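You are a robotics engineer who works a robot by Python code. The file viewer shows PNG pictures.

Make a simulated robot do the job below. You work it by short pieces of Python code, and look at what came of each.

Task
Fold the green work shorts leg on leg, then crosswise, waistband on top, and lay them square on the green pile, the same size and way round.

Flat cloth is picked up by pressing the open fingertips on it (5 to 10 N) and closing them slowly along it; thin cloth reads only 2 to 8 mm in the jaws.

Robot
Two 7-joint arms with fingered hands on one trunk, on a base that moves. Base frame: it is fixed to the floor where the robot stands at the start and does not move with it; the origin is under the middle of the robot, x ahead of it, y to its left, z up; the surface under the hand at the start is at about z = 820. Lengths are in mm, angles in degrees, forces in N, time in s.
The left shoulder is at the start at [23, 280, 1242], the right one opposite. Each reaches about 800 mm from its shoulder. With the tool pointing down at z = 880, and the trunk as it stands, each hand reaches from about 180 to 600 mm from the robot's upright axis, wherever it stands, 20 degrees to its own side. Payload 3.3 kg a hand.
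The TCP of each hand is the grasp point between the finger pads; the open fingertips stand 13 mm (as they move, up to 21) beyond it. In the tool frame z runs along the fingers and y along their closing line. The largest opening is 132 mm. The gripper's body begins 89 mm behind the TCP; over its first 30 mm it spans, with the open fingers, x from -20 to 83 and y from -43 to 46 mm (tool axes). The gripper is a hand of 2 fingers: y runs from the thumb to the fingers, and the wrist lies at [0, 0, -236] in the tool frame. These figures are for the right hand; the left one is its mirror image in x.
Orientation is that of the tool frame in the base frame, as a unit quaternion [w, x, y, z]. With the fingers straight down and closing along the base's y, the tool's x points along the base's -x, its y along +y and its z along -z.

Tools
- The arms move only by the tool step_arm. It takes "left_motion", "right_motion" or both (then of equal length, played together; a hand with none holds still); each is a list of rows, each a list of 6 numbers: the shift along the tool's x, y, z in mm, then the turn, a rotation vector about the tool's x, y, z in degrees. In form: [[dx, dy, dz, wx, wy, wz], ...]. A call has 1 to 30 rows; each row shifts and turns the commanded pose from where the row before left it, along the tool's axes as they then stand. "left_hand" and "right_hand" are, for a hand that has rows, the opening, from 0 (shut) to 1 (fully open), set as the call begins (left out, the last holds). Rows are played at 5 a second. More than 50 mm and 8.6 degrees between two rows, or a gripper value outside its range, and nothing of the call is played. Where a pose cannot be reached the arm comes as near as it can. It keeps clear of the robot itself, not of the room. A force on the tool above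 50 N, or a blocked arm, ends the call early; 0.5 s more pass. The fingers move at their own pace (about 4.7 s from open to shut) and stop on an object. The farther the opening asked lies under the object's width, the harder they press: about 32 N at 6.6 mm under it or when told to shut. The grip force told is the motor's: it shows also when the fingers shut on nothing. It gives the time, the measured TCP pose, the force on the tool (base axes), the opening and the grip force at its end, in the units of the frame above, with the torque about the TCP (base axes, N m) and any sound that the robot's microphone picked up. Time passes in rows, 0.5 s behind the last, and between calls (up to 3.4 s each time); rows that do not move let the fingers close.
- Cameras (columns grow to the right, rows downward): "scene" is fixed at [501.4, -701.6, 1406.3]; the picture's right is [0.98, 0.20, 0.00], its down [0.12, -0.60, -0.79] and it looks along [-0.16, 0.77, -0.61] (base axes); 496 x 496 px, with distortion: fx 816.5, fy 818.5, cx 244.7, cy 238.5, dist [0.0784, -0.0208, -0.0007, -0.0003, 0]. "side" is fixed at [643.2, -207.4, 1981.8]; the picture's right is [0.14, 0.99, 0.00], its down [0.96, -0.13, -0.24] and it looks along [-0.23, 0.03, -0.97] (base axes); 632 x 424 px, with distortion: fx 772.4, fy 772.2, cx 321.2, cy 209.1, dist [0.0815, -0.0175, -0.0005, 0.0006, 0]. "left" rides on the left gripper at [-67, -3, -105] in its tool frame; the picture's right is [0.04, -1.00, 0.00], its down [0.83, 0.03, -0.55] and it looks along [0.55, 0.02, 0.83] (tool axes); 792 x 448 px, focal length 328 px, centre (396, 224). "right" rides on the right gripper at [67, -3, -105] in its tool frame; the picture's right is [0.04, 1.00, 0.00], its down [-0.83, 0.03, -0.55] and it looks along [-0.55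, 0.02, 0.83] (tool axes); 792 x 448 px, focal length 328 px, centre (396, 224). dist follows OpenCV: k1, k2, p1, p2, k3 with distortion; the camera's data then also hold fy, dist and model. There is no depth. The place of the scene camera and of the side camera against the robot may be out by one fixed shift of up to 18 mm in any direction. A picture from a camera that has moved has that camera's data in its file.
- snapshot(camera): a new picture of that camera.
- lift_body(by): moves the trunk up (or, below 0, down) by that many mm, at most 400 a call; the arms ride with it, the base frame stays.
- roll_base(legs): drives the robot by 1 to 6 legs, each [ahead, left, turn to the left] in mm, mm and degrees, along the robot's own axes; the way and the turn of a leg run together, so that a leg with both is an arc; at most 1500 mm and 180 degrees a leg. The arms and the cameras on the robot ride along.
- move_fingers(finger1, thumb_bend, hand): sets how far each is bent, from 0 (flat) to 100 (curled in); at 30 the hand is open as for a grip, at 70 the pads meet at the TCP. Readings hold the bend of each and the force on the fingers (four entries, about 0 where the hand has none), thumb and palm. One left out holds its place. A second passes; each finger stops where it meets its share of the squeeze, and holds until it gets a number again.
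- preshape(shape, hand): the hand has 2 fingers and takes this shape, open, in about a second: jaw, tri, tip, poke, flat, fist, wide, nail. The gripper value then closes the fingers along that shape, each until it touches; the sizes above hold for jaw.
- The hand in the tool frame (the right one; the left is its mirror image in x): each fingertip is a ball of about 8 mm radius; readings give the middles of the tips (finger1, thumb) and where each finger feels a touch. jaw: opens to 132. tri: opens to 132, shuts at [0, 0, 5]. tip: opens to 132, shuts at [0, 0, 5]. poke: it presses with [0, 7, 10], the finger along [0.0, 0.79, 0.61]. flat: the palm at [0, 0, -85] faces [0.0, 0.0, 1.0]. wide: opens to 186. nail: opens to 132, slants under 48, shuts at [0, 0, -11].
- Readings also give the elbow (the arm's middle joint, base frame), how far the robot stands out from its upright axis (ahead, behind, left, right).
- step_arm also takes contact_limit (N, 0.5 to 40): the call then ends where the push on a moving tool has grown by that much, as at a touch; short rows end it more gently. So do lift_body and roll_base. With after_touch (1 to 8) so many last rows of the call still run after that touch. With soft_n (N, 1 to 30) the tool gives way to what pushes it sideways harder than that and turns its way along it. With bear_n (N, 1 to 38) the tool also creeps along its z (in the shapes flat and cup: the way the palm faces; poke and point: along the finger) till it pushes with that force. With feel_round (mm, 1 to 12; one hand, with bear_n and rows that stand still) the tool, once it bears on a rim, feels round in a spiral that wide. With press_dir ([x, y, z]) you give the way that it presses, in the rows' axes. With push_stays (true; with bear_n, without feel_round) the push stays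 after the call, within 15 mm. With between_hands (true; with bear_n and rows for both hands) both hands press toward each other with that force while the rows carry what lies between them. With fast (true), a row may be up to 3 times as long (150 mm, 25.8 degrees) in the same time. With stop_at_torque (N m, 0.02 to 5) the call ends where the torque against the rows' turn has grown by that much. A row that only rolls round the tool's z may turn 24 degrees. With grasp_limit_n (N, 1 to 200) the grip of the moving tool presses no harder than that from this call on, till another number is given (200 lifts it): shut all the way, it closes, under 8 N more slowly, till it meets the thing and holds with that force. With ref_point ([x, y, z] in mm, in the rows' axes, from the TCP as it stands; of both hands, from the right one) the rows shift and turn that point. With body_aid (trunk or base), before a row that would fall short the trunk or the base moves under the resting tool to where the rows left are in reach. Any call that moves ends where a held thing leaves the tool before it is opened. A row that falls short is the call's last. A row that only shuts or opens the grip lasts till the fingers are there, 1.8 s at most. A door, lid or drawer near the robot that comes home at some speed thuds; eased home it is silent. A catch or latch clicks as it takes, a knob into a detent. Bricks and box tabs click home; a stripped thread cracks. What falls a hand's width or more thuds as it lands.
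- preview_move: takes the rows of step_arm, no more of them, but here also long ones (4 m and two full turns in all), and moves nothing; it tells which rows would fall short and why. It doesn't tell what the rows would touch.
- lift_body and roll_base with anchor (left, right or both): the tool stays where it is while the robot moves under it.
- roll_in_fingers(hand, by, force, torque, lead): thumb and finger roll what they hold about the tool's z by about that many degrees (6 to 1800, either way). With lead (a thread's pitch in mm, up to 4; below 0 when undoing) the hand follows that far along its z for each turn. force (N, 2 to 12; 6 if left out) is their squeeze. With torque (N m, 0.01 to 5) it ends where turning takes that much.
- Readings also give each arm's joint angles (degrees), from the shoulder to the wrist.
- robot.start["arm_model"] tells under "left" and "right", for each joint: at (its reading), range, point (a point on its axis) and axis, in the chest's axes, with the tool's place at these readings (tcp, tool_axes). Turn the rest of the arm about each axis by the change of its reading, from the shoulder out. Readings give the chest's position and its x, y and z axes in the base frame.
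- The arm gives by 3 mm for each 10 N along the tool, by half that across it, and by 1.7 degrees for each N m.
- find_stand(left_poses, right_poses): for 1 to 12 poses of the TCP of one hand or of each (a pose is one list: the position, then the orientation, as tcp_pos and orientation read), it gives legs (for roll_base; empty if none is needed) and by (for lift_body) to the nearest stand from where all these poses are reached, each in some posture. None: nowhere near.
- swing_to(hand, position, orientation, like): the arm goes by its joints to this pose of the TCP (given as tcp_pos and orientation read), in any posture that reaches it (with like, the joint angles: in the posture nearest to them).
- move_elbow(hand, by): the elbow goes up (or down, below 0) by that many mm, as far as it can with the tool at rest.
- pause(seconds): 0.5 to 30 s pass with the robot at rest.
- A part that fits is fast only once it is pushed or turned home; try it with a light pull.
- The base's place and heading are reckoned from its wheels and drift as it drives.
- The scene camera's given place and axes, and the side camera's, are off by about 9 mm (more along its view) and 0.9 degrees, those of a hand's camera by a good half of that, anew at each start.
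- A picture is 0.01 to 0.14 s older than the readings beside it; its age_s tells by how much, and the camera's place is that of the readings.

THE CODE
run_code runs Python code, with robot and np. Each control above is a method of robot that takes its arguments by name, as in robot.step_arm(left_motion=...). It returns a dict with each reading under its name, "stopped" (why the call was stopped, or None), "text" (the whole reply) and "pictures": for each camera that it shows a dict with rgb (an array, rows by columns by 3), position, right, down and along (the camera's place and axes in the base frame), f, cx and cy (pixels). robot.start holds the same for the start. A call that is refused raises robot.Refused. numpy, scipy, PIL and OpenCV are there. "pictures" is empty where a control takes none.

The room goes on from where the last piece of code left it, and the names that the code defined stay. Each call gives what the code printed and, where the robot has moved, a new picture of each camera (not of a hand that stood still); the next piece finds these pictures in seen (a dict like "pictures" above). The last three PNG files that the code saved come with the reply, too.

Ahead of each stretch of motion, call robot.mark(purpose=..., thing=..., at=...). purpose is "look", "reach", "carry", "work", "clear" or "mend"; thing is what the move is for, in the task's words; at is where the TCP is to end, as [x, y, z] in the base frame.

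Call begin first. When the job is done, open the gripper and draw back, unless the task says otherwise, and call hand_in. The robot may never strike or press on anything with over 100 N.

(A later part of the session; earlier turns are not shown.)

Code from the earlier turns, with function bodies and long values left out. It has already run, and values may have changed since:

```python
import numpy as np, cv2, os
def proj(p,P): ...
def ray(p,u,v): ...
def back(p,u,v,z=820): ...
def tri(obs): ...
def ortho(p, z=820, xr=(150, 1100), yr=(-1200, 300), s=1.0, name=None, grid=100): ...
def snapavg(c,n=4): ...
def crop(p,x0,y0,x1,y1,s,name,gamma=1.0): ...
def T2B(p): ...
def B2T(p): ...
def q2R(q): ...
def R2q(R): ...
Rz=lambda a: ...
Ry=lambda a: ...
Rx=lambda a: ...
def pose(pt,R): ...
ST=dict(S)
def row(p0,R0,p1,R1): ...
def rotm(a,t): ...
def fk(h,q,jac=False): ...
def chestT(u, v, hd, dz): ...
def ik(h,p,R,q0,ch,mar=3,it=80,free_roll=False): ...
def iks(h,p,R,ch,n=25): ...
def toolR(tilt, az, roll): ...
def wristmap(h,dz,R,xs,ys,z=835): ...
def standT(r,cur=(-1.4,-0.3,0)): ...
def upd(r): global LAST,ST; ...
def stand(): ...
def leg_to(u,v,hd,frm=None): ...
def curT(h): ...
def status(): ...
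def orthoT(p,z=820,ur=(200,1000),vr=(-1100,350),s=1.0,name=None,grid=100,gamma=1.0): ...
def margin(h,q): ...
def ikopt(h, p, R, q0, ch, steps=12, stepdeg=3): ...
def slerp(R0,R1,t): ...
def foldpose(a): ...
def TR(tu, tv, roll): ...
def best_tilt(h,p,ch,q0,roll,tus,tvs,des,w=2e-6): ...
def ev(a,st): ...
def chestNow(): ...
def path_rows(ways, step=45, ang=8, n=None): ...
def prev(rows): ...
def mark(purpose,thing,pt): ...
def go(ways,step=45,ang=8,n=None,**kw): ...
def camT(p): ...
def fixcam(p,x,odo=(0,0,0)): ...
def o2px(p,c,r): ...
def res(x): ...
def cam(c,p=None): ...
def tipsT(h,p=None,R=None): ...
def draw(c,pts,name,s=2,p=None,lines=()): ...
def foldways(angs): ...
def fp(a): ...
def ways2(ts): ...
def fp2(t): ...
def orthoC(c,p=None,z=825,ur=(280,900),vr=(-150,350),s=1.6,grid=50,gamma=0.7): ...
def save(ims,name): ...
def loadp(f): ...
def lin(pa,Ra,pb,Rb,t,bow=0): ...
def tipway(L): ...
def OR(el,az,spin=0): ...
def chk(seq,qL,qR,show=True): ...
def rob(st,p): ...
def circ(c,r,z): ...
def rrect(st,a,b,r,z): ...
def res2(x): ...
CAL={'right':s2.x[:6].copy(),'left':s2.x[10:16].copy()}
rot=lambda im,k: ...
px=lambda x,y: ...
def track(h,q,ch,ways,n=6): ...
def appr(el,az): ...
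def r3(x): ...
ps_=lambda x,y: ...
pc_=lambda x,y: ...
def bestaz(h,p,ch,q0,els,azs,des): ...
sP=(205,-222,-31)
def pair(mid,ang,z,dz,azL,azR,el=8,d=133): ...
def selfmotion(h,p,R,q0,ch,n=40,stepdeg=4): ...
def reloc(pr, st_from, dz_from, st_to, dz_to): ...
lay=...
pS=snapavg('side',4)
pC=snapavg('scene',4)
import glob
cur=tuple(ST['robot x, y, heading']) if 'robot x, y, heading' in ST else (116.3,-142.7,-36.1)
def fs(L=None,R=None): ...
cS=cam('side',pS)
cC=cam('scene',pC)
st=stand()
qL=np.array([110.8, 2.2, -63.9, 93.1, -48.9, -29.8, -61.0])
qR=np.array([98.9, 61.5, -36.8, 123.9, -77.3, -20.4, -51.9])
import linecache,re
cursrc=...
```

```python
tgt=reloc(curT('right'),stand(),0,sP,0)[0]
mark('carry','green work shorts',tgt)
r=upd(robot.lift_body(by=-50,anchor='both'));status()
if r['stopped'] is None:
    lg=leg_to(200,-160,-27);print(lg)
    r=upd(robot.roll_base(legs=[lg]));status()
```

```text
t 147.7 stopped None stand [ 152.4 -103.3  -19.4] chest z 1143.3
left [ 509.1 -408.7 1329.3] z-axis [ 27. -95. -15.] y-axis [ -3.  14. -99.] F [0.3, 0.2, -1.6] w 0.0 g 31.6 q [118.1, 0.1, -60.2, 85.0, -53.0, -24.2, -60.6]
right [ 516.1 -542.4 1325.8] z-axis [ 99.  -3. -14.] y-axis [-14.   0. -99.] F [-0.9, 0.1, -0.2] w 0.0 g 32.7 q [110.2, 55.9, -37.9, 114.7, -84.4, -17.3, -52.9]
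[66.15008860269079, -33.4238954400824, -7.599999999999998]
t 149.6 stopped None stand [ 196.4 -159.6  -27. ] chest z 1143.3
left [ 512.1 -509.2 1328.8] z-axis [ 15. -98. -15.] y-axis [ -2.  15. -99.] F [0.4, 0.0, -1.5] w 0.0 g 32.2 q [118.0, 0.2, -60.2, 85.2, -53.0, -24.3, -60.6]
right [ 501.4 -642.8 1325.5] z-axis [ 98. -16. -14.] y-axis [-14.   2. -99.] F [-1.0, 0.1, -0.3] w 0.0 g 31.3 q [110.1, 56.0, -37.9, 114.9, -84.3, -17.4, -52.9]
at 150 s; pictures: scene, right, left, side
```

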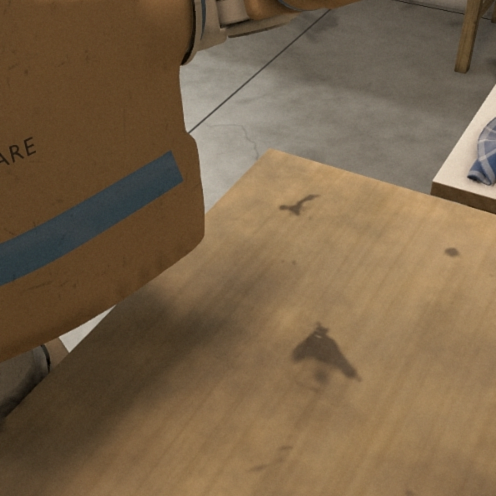

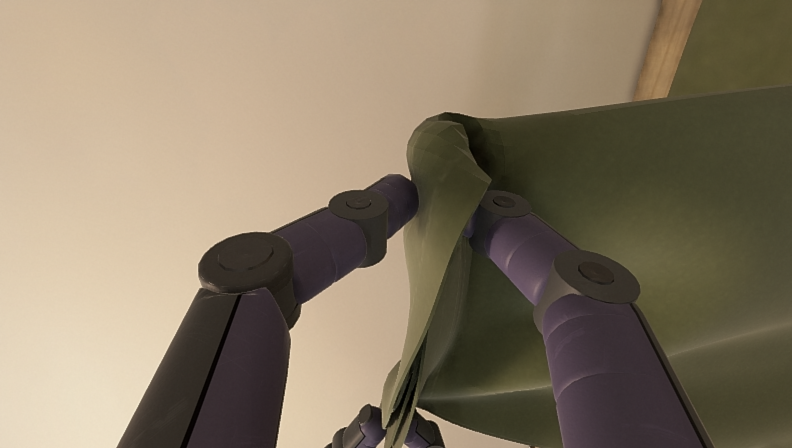

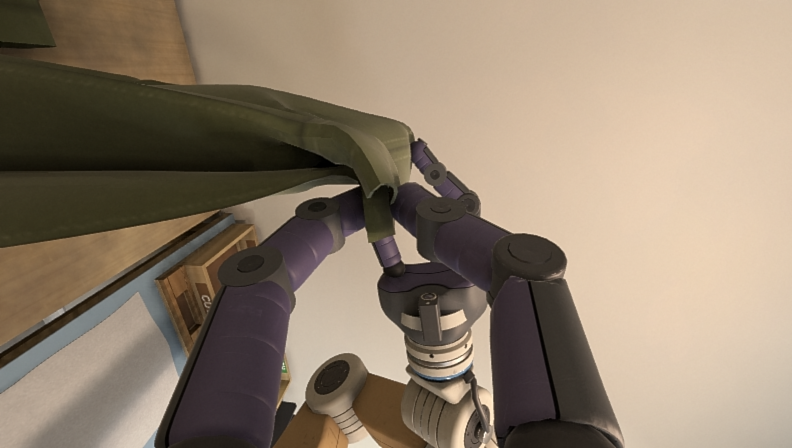

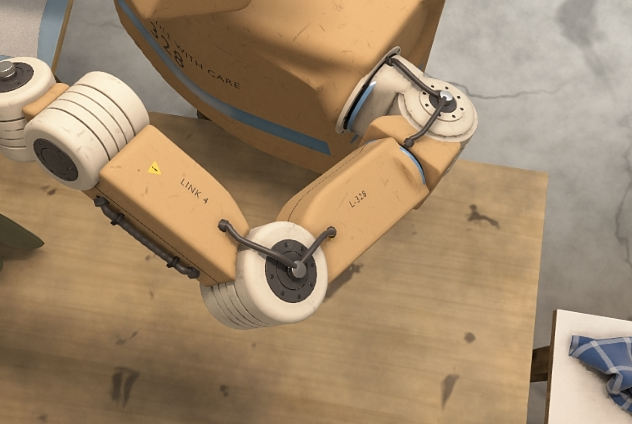

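```python
pS=snapavg('side',2);pC=snapavg('scene',3);pL=snapavg('left',2);pR=snapavg('right',2)
cS=cam('side',pS);cC=cam('scene',pC)
def inrob(P,st=None):
    st=st or stand();return Rz(-st[2])@(np.array(P)-[st[0],st[1],0])
for a,b in[((331,155.5),(183,181)),((328,142),(172,150))]:
    X=tri([(cS,*a),(cC,*b)]);print(X,inrob(X[0]))
print(inrob((295.2,36,1049.7),(152.4,-103.3,-19.4)),inrob((289.5,29.2,1080.9),(152.4,-103.3,-19.4)))
save([orthoC('left',pL,821,(100,1000),(-1150,-450),1.0),orthoC('right',pR,854,(100,1000),(-1150,-450),1.0)],'a.png')
crop(pC,0,280,140,450,5,'b.png',0.6)
save([pL['rgb']],'c.png')
```

```text
(array([361.1, -40.3, 998.6]), [0.4127275626368888, 0.4127275626368731]) [ 92.6 181.  998.6]
(array([ 354.7,  -45.9, 1031.1]), [0.0957915390240262, 0.09579153902413816]) [  89.4  173.1 1031.1]
[  88.4  178.8 1049.7] [  85.3  170.5 1080.9]
at 154 s; pictures: a.png, b.png, c.png
```

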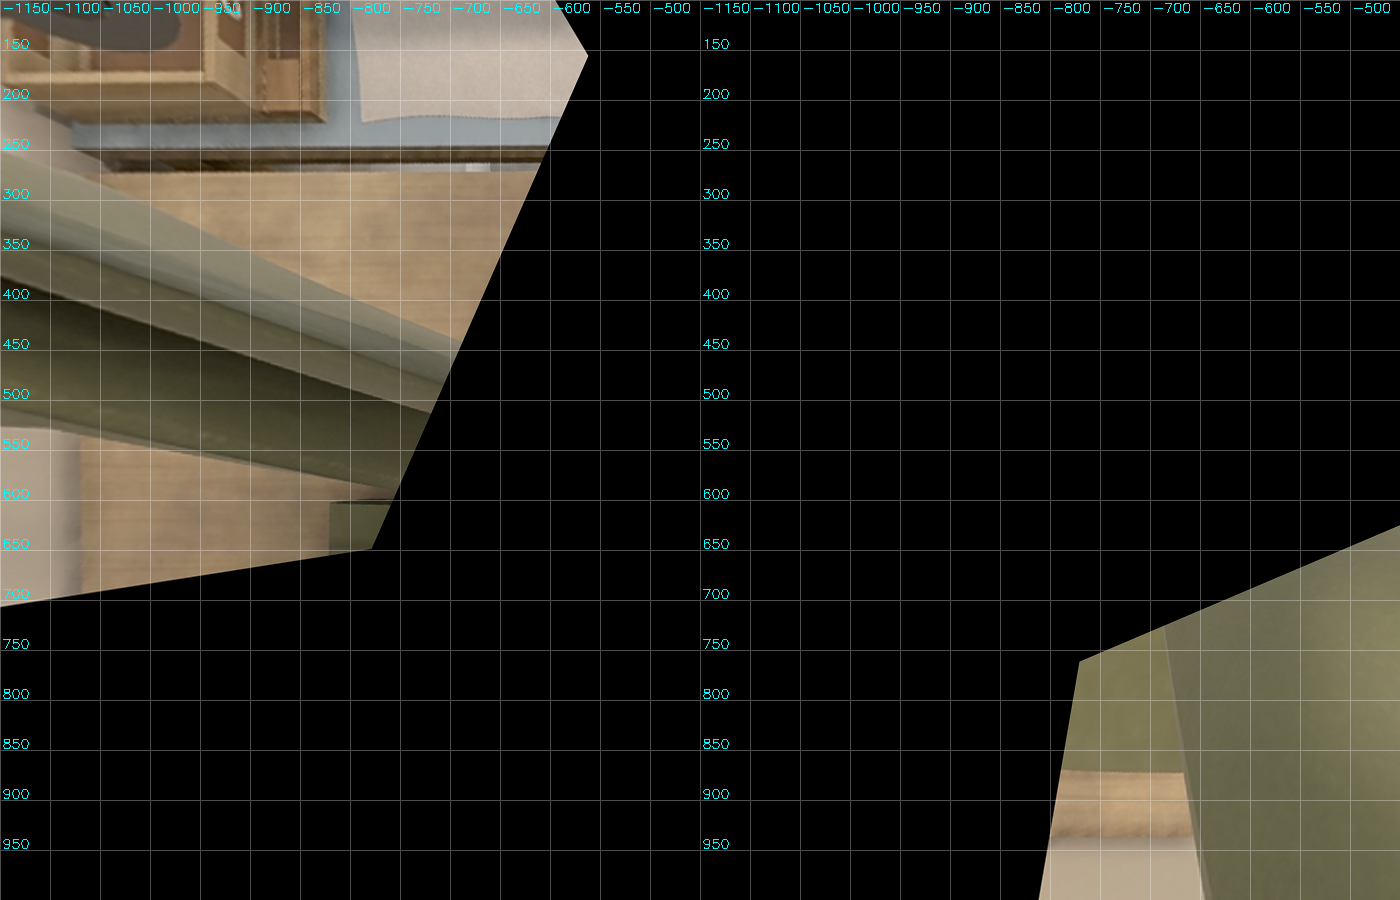

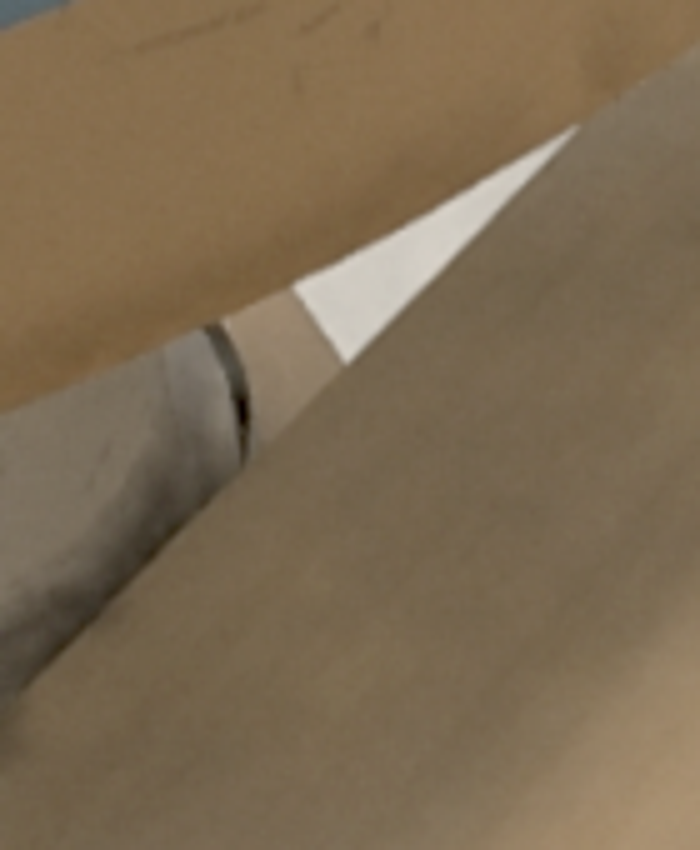

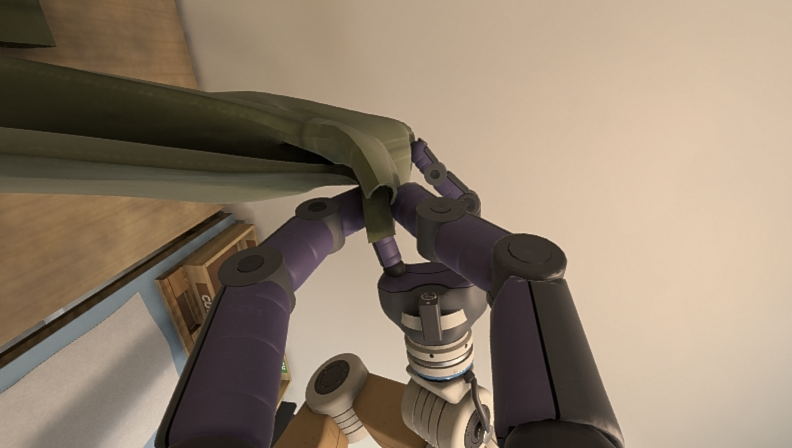

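```python
fl=sorted(glob.glob('pics/*_left.png'));print(fl[-8:])
for f in fl[-8:]:
    p=loadp(f.split('/')[1]);print(f,B2T(p['position']).round())
crop(pL,0,0,120,80,8,'a.png',0.6)
crop(pR,620,0,792,120,6,'b.png',0.6)
```

```text
['pics/323_left.png', 'pics/332_left.png', 'pics/333_left.png', 'pics/336_left.png', 'pics/357_left.png', 'pics/360_left.png', 'pics/366_left.png', 'pics/367_left.png']
pics/323_left.png [ 184.   30. 1397.]
pics/332_left.png [ 184.   30. 1397.]
pics/333_left.png [ 184.   30. 1397.]
pics/336_left.png [ 544. -290. 1347.]
pics/357_left.png [ 544. -290. 1347.]
pics/360_left.png [ 563. -397. 1347.]
pics/366_left.png [ 563. -397. 1346.]
pics/367_left.png [ 563. -397. 1346.]
at 154 s; pictures: a.png, b.png
```

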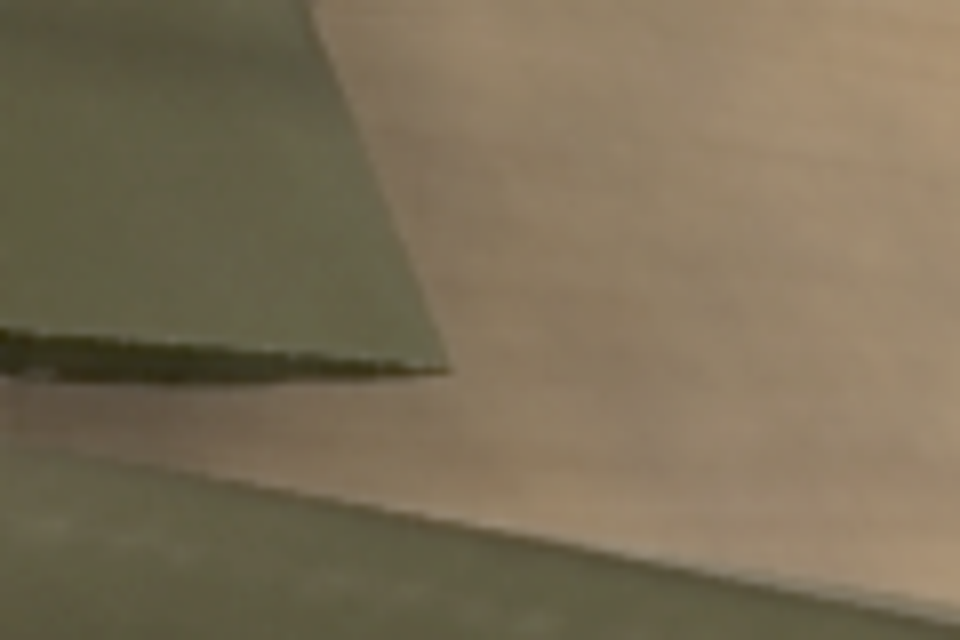

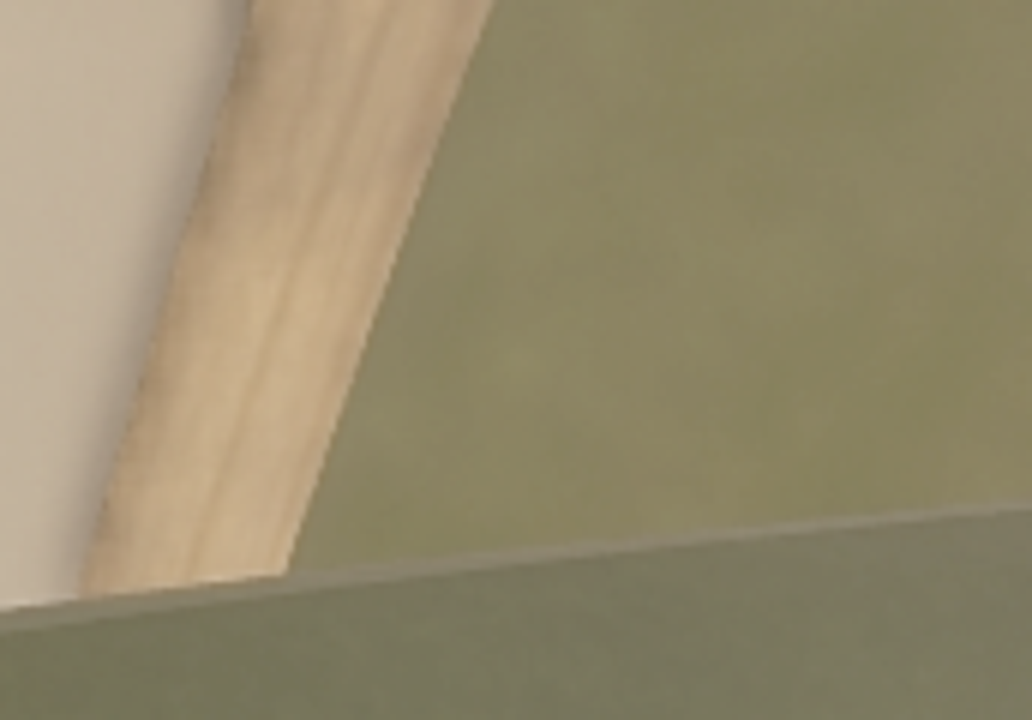

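```python
cL=cam('left',pL);p2=loadp('357_left.png');c2=cam('left',p2)
crop(p2,60,0,220,120,6,'a.png',0.6)
for z in(854,840):
    print(z,back(cL,56,46,z).round(1),back(cL,38.5,0,z).round(1),back(cL,0,40.6,z).round(1))
p3=loadp(sorted(glob.glob('pics/*_right.png'))[-1].split('/')[1])
fr=sorted(glob.glob('pics/*_right.png'))
for f in fr[-7:]:
    p=loadp(f.split('/')[1]);print(f,B2T(p['position']).round())
print(CAL)
```

```text
854 [ 599.9 -793.9  854. ] [ 648.8 -795.6  854. ] [ 602.1 -737.3  854. ]
840 [ 601.  -805.2  840. ] [ 651.3 -807.   840. ] [ 603.3 -747.   840. ]
pics/321_right.png [ 302.  -60. 1351.]
pics/323_right.png [  79. -295. 1393.]
pics/336_right.png [ 411. -605. 1342.]
pics/357_right.png [ 411. -605. 1342.]
pics/360_right.png [ 389. -691. 1343.]
pics/368_right.png [ 389. -692. 1342.]
pics/369_right.png [ 389. -692. 1342.]
{'right': array([-2.6,  3.5, 11.3, -0.1,  0.1, -0.2]), 'left': array([ 2.3,  2.9, -3.3, -0. ,  0. ,  0. ]), 'side': array([ 8.9,  6.6, -5.7,  0.4,  0.1, -1. ]), 'scene': array([ 3.2,  0. ,  8.1, -1. , -0. , -0.9])}
at 154 s; pictures: a.png
```

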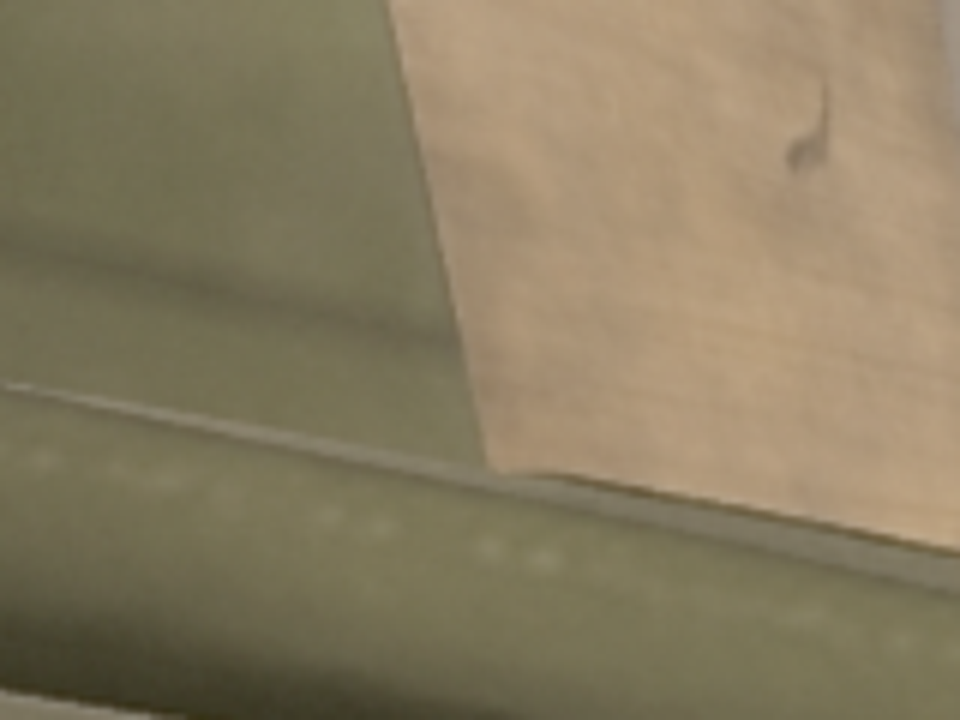

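```python
for z in(864,854,840):
    print(z,'357',back(c2,124.5,0,z).round(1),back(c2,141.2,78,z).round(1),'| 367',back(cL,38,0,z).round(1),back(cL,55.5,46,z).round(1))
p3=loadp('357_right.png');c3=cam('right',p3);crop(p3,620,0,792,120,6,'a.png',0.6)
cR=cam('right',pR)
for z in(864,854,840):print(z,back(cR,620+493/6,0,z).round(1),back(cR,620+288/6,570/6,z).round(1))
print('knot',back(c2,60+805/6,155/6,821))
print('table edge L',back(cL,0,352,821),back(cL,218,211,821))
```

```text
864 357 [ 714.1 -785.6  864. ] [ 607.  -784.3  864. ] | 367 [ 647.  -786.9  864. ] [ 599.1 -785.2  864. ]
854 357 [ 717.6 -795.8  854. ] [ 608.3 -794.5  854. ] | 367 [ 648.7 -795.   854. ] [ 599.9 -793.3  854. ]
840 357 [ 722.5 -810.2  840. ] [ 610.2 -808.9  840. ] | 367 [ 651.2 -806.4  840. ] [ 600.9 -804.6  840. ]
864 [ 858.6 -786.7  864. ] [ 861.  -667.8  864. ]
854 [ 868.3 -788.9  854. ] [ 870.6 -667.4  854. ]
840 [ 881.7 -791.9  840. ] [ 884.1 -666.9  840. ]
knot [ 728.5 -984.   821. ]
table edge L [ 263.6 -610.2  821. ] [  272.2 -1030.6   821. ]
at 154 s; pictures: a.png
```

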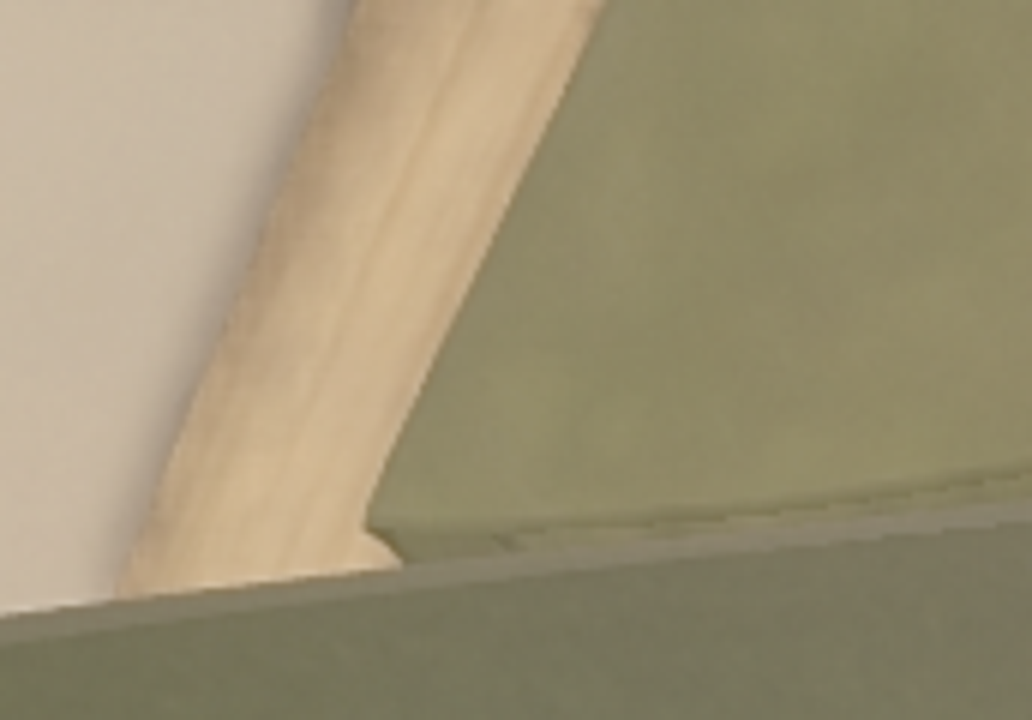

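```python
for z in(860,854,846):print(z,back(c3,620+365/6,522/6,z).round(1),back(c3,620+607/6,0,z).round(1),back(c3,791,468/6,z).round(1))
save([orthoC('left',p2,854,(500,950),(-900,-450),1.6),orthoC('right',p3,854,(500,950),(-900,-450),1.6)],'a.png')
save([orthoC('left',p2,821,(200,400),(-1100,-450),2.0)],'b.png')
save([orthoC('left',pL,821,(200,400),(-1100,-450),2.0)],'c.png')
```

```text
860 [ 865.6 -533.   860. ] [ 866.3 -637.5  860. ] [ 743.7 -562.4  860. ]
854 [ 871.1 -532.2  854. ] [ 871.9 -638.   854. ] [ 747.7 -561.9  854. ]
846 [ 878.5 -531.1  846. ] [ 879.3 -638.7  846. ] [ 753.1 -561.4  846. ]
at 154 s; pictures: a.png, b.png, c.png
```

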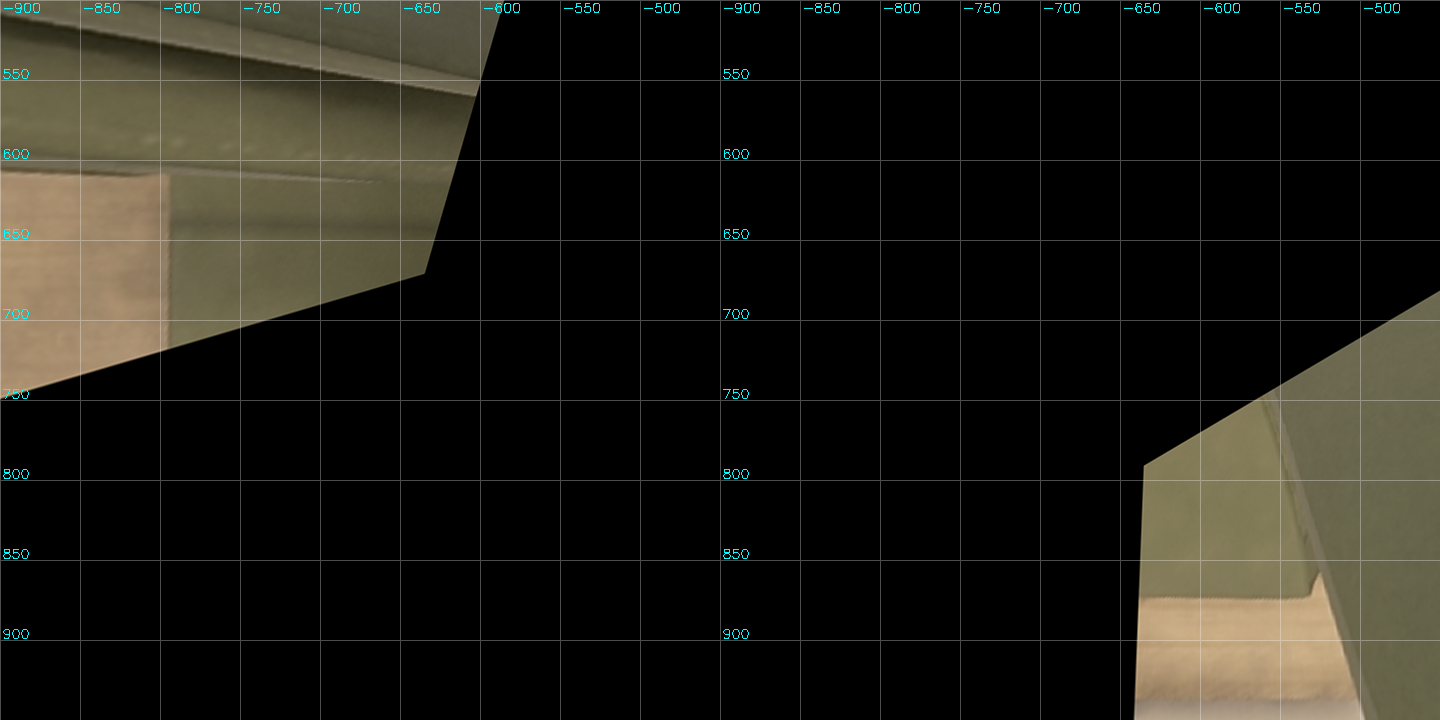

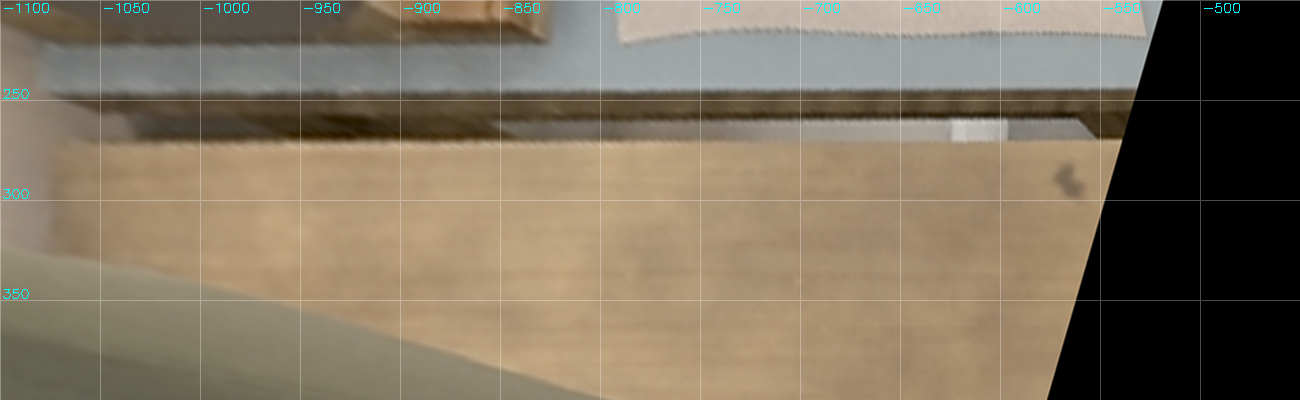

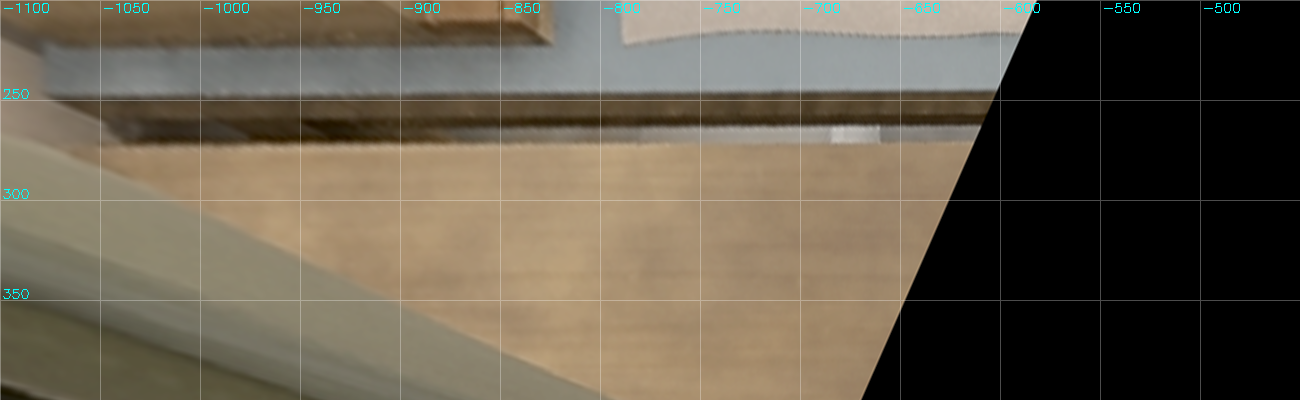

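```python
def clr(st,P):
    l=np.abs(inrob((*P,0),st)[:2]);d=l-np.array([280-95,235-95]);return np.linalg.norm(np.maximum(d,0))+min(max(d),0)-95
qLf=np.array([90,-15,-80,25,-12,-12,-95.]);qRf=np.array([90,14,-75,43,-16,-22,-98.])
def maxreach(h,st,dz,v,z,azs,q0):
    ch=chestT(*st,dz);best=(0,None)
    for az in azs:
        q=q0.copy();um=0
        for u in range(760,860,5):
            q2,e,a,pts=ik(h,np.array([u,v,z],float),OR(5,az),q,ch,mar=3)
            if e>1 or q2[3]<18:break
            q=q2;um=u
        if um>best[0]:best=(um,az)
    return best
for st in[(196,-160,-27),(200,-180,-31),(200,-195,-31),(200,-207,-31),(200,-190,-34),(200,-200,-34),(200,-210,-28),(200,-220,-25)]:
    print(st,'clr',round(min(clr(st,(234,-520)),clr(st,(191,-520)))),'L',maxreach('left',st,-100,-640,1140,(-50,-58,-66),qLf),'R',maxreach('right',st,-100,-772,1140,(-15,-24),qRf))
```

```text
(196, -160, -27) clr 69 L (0, None) R (805, -24)
(200, -180, -31) clr 40 L (765, -58) R (795, -24)
(200, -195, -31) clr 27 L (790, -58) R (800, -24)
(200, -207, -31) clr 16 L (810, -58) R (805, -15)
(200, -190, -34) clr 23 L (810, -58) R (785, -24)
(200, -200, -34) clr 14 L (820, -50) R (790, -24)
(200, -210, -28) clr 23 L (790, -58) R (825, -24)
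(200, -220, -25) clr 23 L (775, -58) R (845, -24)
at 154 s; pictures: none, as the robot has not moved
```

```python
sP=(202,-205,-31)
lg=leg_to(*sP);print(lg)
mark('carry','green work shorts',curT('right')[0])
r=upd(robot.roll_base(legs=[lg],anchor='both'));status()
```

```text
[26.885628266148483, -37.037774548466366, -3.9999999999999964]
t 155.6 stopped None stand [ 204.6 -206.   -30.9] chest z 1143.8
left [ 511.8 -509.4 1328.1] z-axis [ 14. -98. -15.] y-axis [ -2.  15. -99.] F [0.2, -0.2, -1.7] w 0.0 g 32.1 q [118.8, 9.6, -56.3, 100.6, -63.9, -26.2, -48.1]
right [ 501.2 -642.8 1325.2] z-axis [ 98. -16. -14.] y-axis [-14.   2. -99.] F [-1.0, 0.1, -0.4] w 0.0 g 32.0 q [115.5, 48.8, -44.8, 118.7, -84.1, -19.5, -43.1]
at 156 s; pictures: scene, side
```

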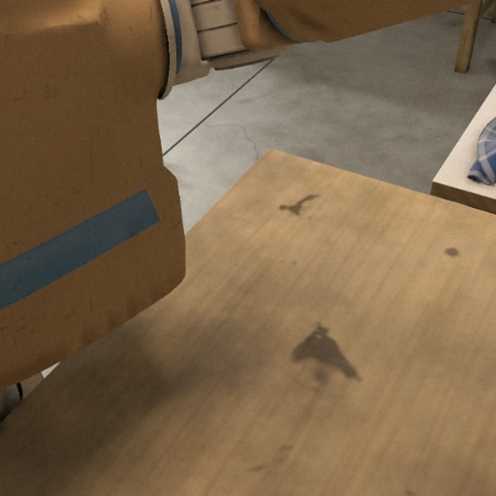

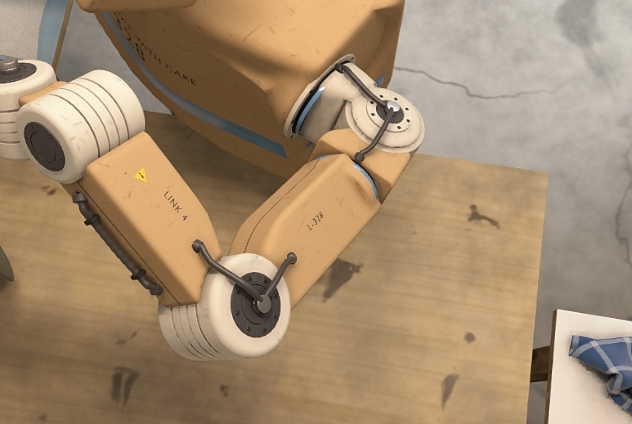

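```python
pS=snapavg('side',3);pL=snapavg('left',2);pR=snapavg('right',2)
cS=cam('side',pS);cL=cam('left',pL);cR=cam('right',pR)
crop(pS,0,170,90,320,6,'a.png',0.6)
save([orthoC('left',pL,854,(450,950),(-900,-450),1.5),orthoC('right',pR,854,(450,950),(-900,-450),1.5)],'b.png')
save([pL['rgb'],pR['rgb']],'c.png')
print(back(cS,0,270,850),back(cS,13,280,850),back(cS,0,350,850))
```

```text
[ 571.7 -493.6  850. ] [ 582.9 -471.3  850. ] [ 683.2 -461.8  850. ]
at 156 s; pictures: a.png, b.png, c.png
```

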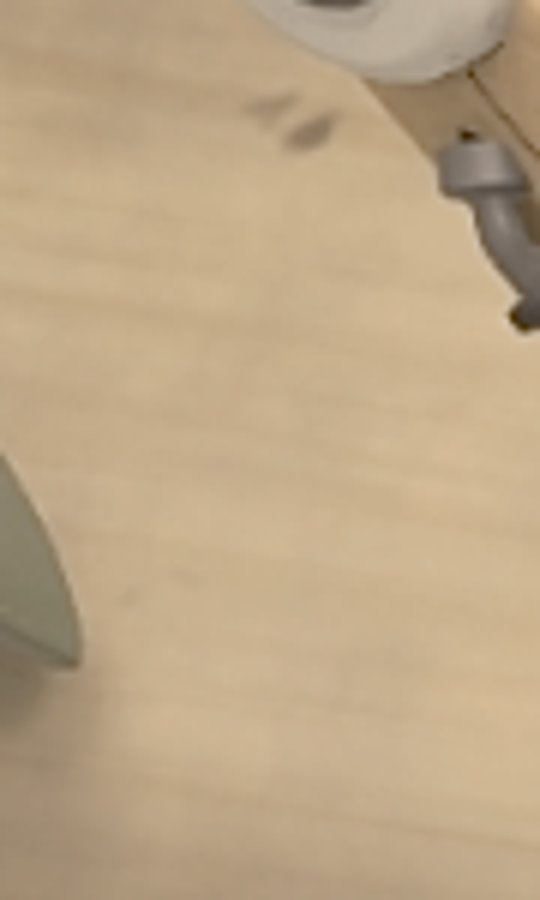

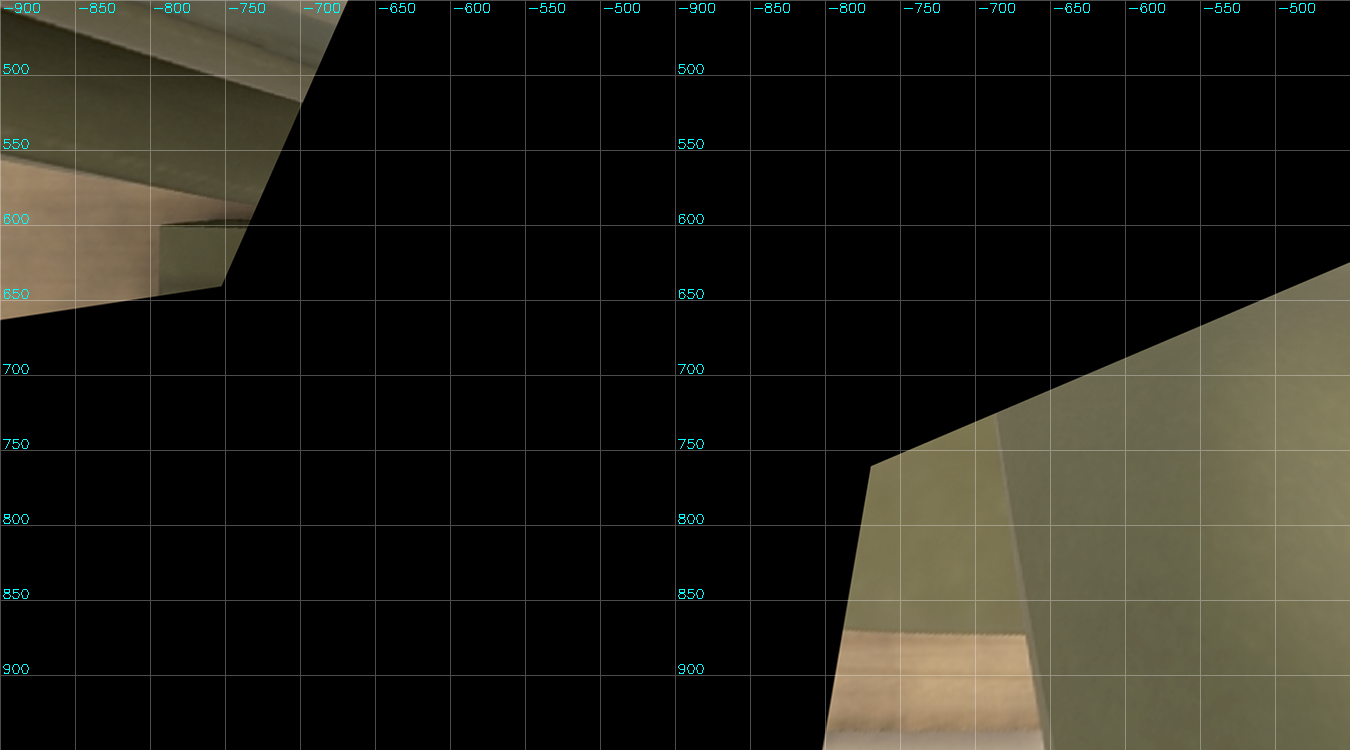

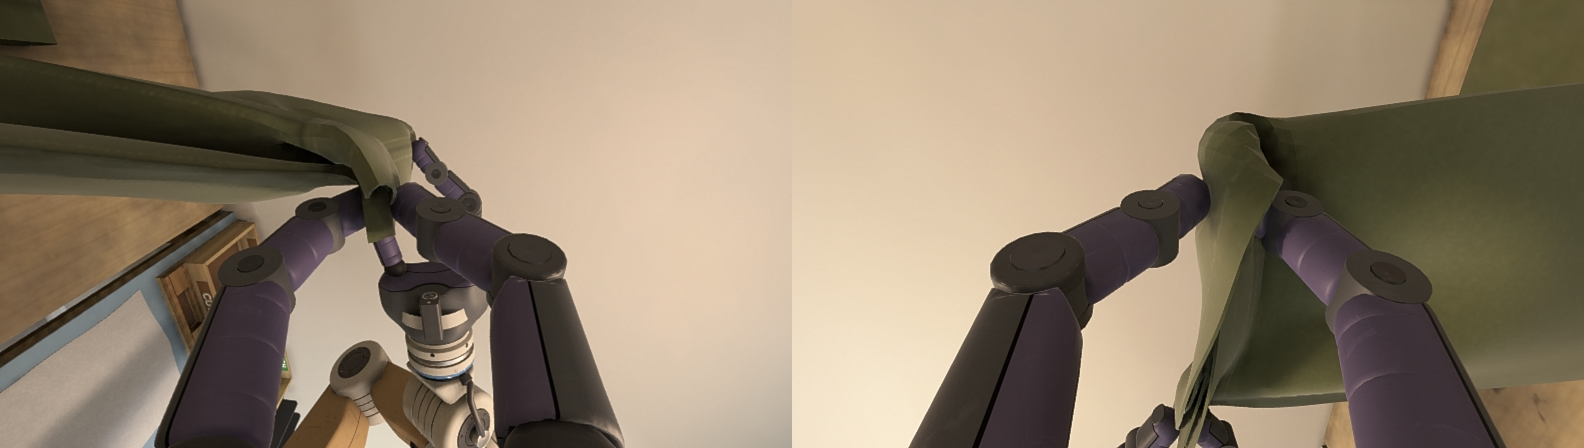

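```python
def LR(pl,pr,aL,aR,el): return (np.array(pl,float),OR(el,aL)),(np.array(pr,float),OR(el,aR))
A=[pair((510,-590),-6,1293,5,-82,-10,8),pair((520,-645),-7.5,1272,5,-80,-10,8),pair((570,-658),-7.5,1250,5,-76,-12,8),
   pair((680,-664),-7.5,1222,5,-66,-16,8),pair((790,-668),-7,1210,6,-57,-22,6)]
B=[LR((805,-612,1172),(797,-744,1162),-57,-23,6),LR((801,-633,1136),(801,-765,1119),-58,-23,7),LR((770,-640,1086),(778,-771,1070),-59,-20,14),LR((706,-641,1016),(721,-772,1004),-62,-15,30)]
C=[LR((642,-641,938),(661,-772,931),-68,-10,30),LR((614,-641,882),(636,-772,882),-72,-10,30)]
def W_(S): return {'left':[s[0] for s in S],'right':[s[1] for s in S]}
for S in A+B+C: print(S[0][0].round(),S[1][0].round(),round(np.linalg.norm(S[0][0]-S[1][0]),1))
r=prev(path_rows(W_(A+B+C),60,12))
```

```text
[ 517. -524. 1298.] [ 503. -656. 1293.] 133.1
[ 529. -579. 1277.] [ 511. -711. 1272.] 133.1
[ 579. -592. 1255.] [ 561. -724. 1250.] 133.1
[ 689. -598. 1227.] [ 671. -730. 1222.] 133.1
[ 798. -602. 1216.] [ 782. -734. 1210.] 133.1
[ 805. -612. 1172.] [ 797. -744. 1162.] 132.6
[ 801. -633. 1136.] [ 801. -765. 1119.] 133.1
[ 770. -640. 1086.] [ 778. -771. 1070.] 132.2
[ 706. -641. 1016.] [ 721. -772. 1004.] 132.4
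[ 642. -641.  938.] [ 661. -772.  931.] 132.6
[ 614. -641.  882.] [ 636. -772.  882.] 132.8
rows 17 | every row is in reach
left fingertips at the last pose, as now bent (base frame): [[405.0, -793.0, 871.0], [405.0, -800.0, 887.0]]
right fingertips at the last pose, as now bent (base frame): [[388.0, -921.0, 868.0], [395.0, -924.0, 882.0]]
at 156 s; pictures: scene, side
```

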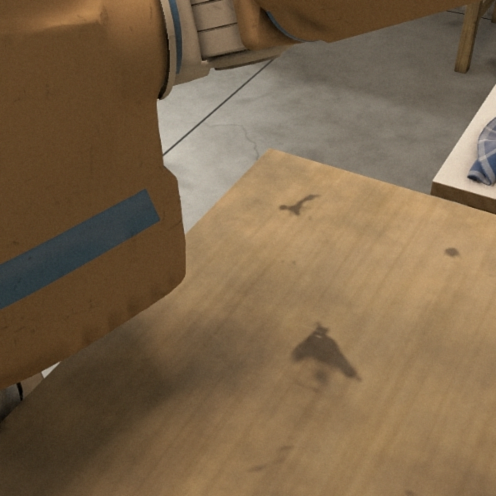

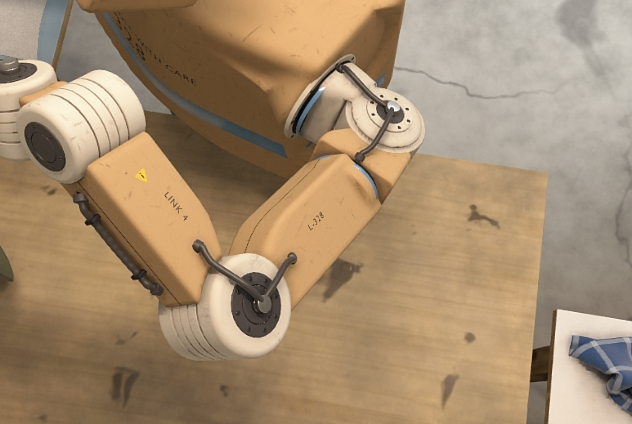

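```python
mark('carry','green work shorts onto the green pile',A[-1][1][0])
r=go(W_(A),step=16,ang=4);status()
```

```text
t 162.7 stopped None stand [ 204.6 -205.9  -30.9] chest z 1143.8
left [ 799.3 -601.7 1216.2] z-axis [ 54. -83. -10.] y-axis [ -5.   9. -99.] F [0.1, 0.4, -1.3] w 0.0 g 32.1 q [102.8, 1.0, -79.8, 51.7, -21.5, -25.2, -85.7]
right [ 784.4 -732.7 1209. ] z-axis [ 92. -37. -10.] y-axis [-10.   4. -99.] F [-0.9, 0.0, -0.5] w 0.0 g 32.7 q [97.5, 15.2, -71.2, 54.0, -21.2, -32.5, -95.5]
at 163 s; pictures: scene, right, left, side
```

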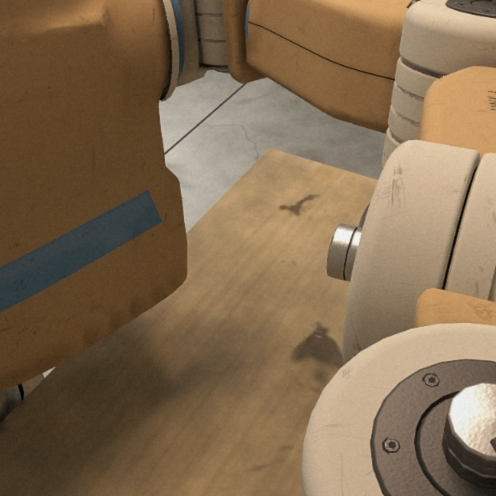

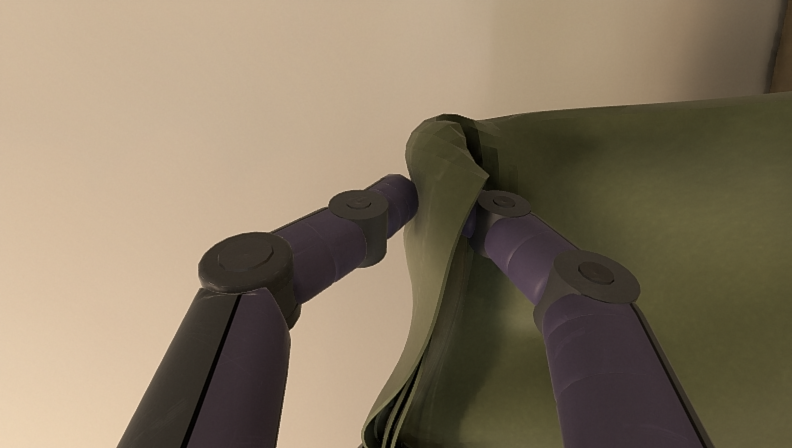

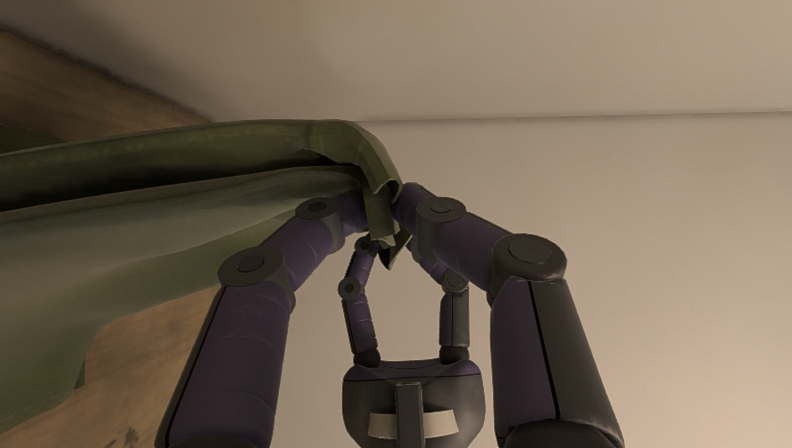

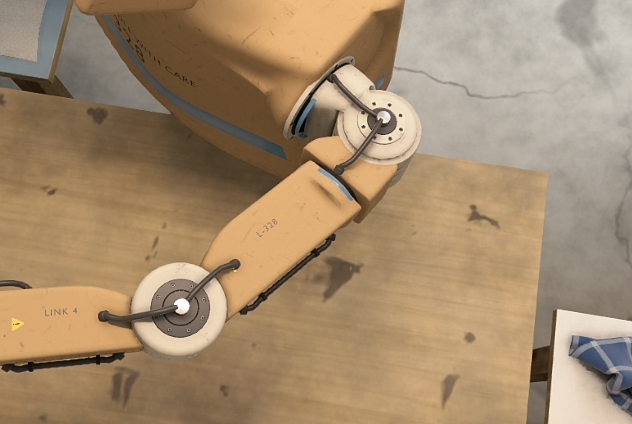

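```python
pL=snapavg('left',4);cL=cam('left',pL);print(cL['position'])
crop(pL,0,100,300,448,3,'a.png',0.55)
save([orthoC('left',pL,858,(550,950),(-1000,-650),2.5,gamma=0.5)],'b.png')
```

```text
[ 794.9 -474.7 1232. ]
at 164 s; pictures: a.png, b.png
```

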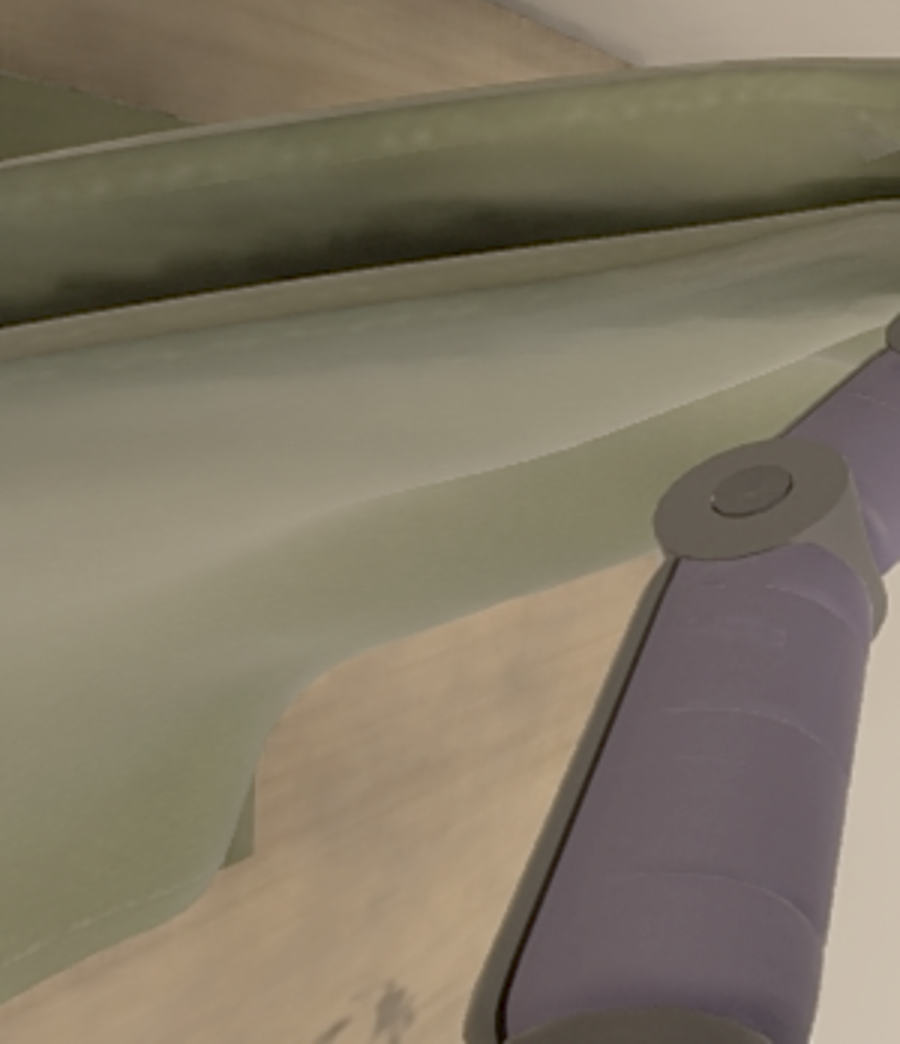

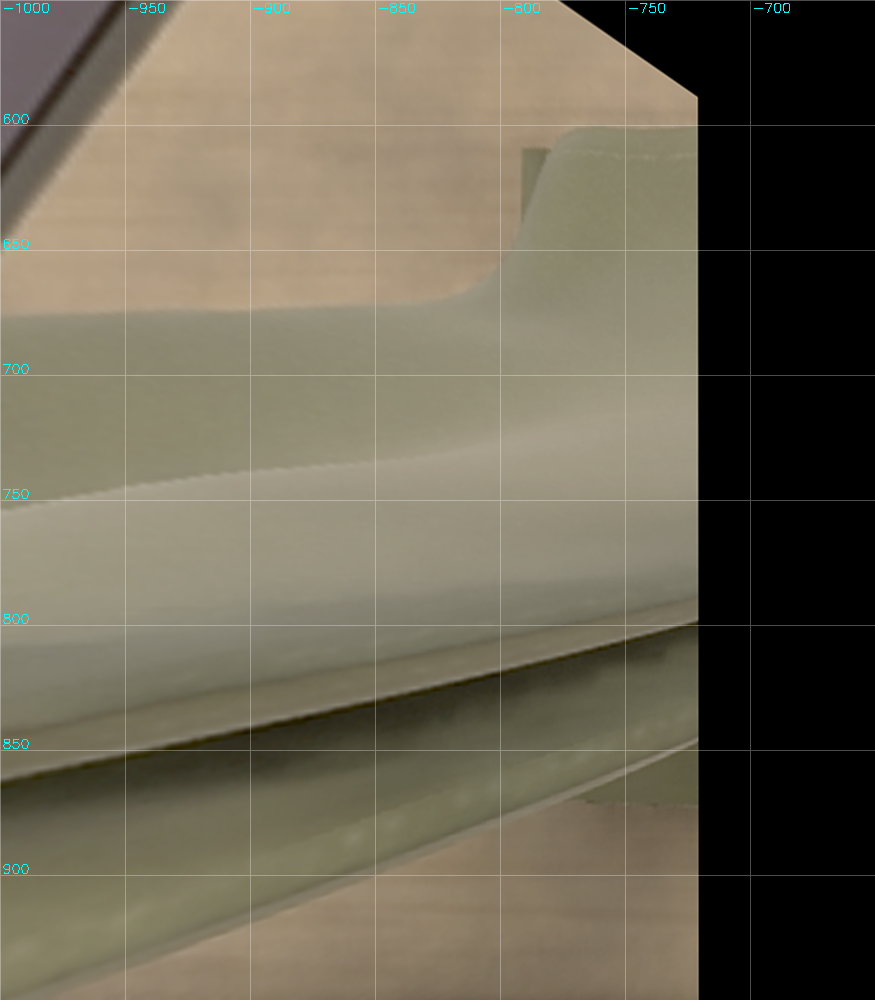

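```python
p0=loadp('000_side.png')
save([orthoC('side',p0,823,(280,900),(-450,350),1.6)],'a.png')
```

```text
at 164 s; pictures: a.png
```

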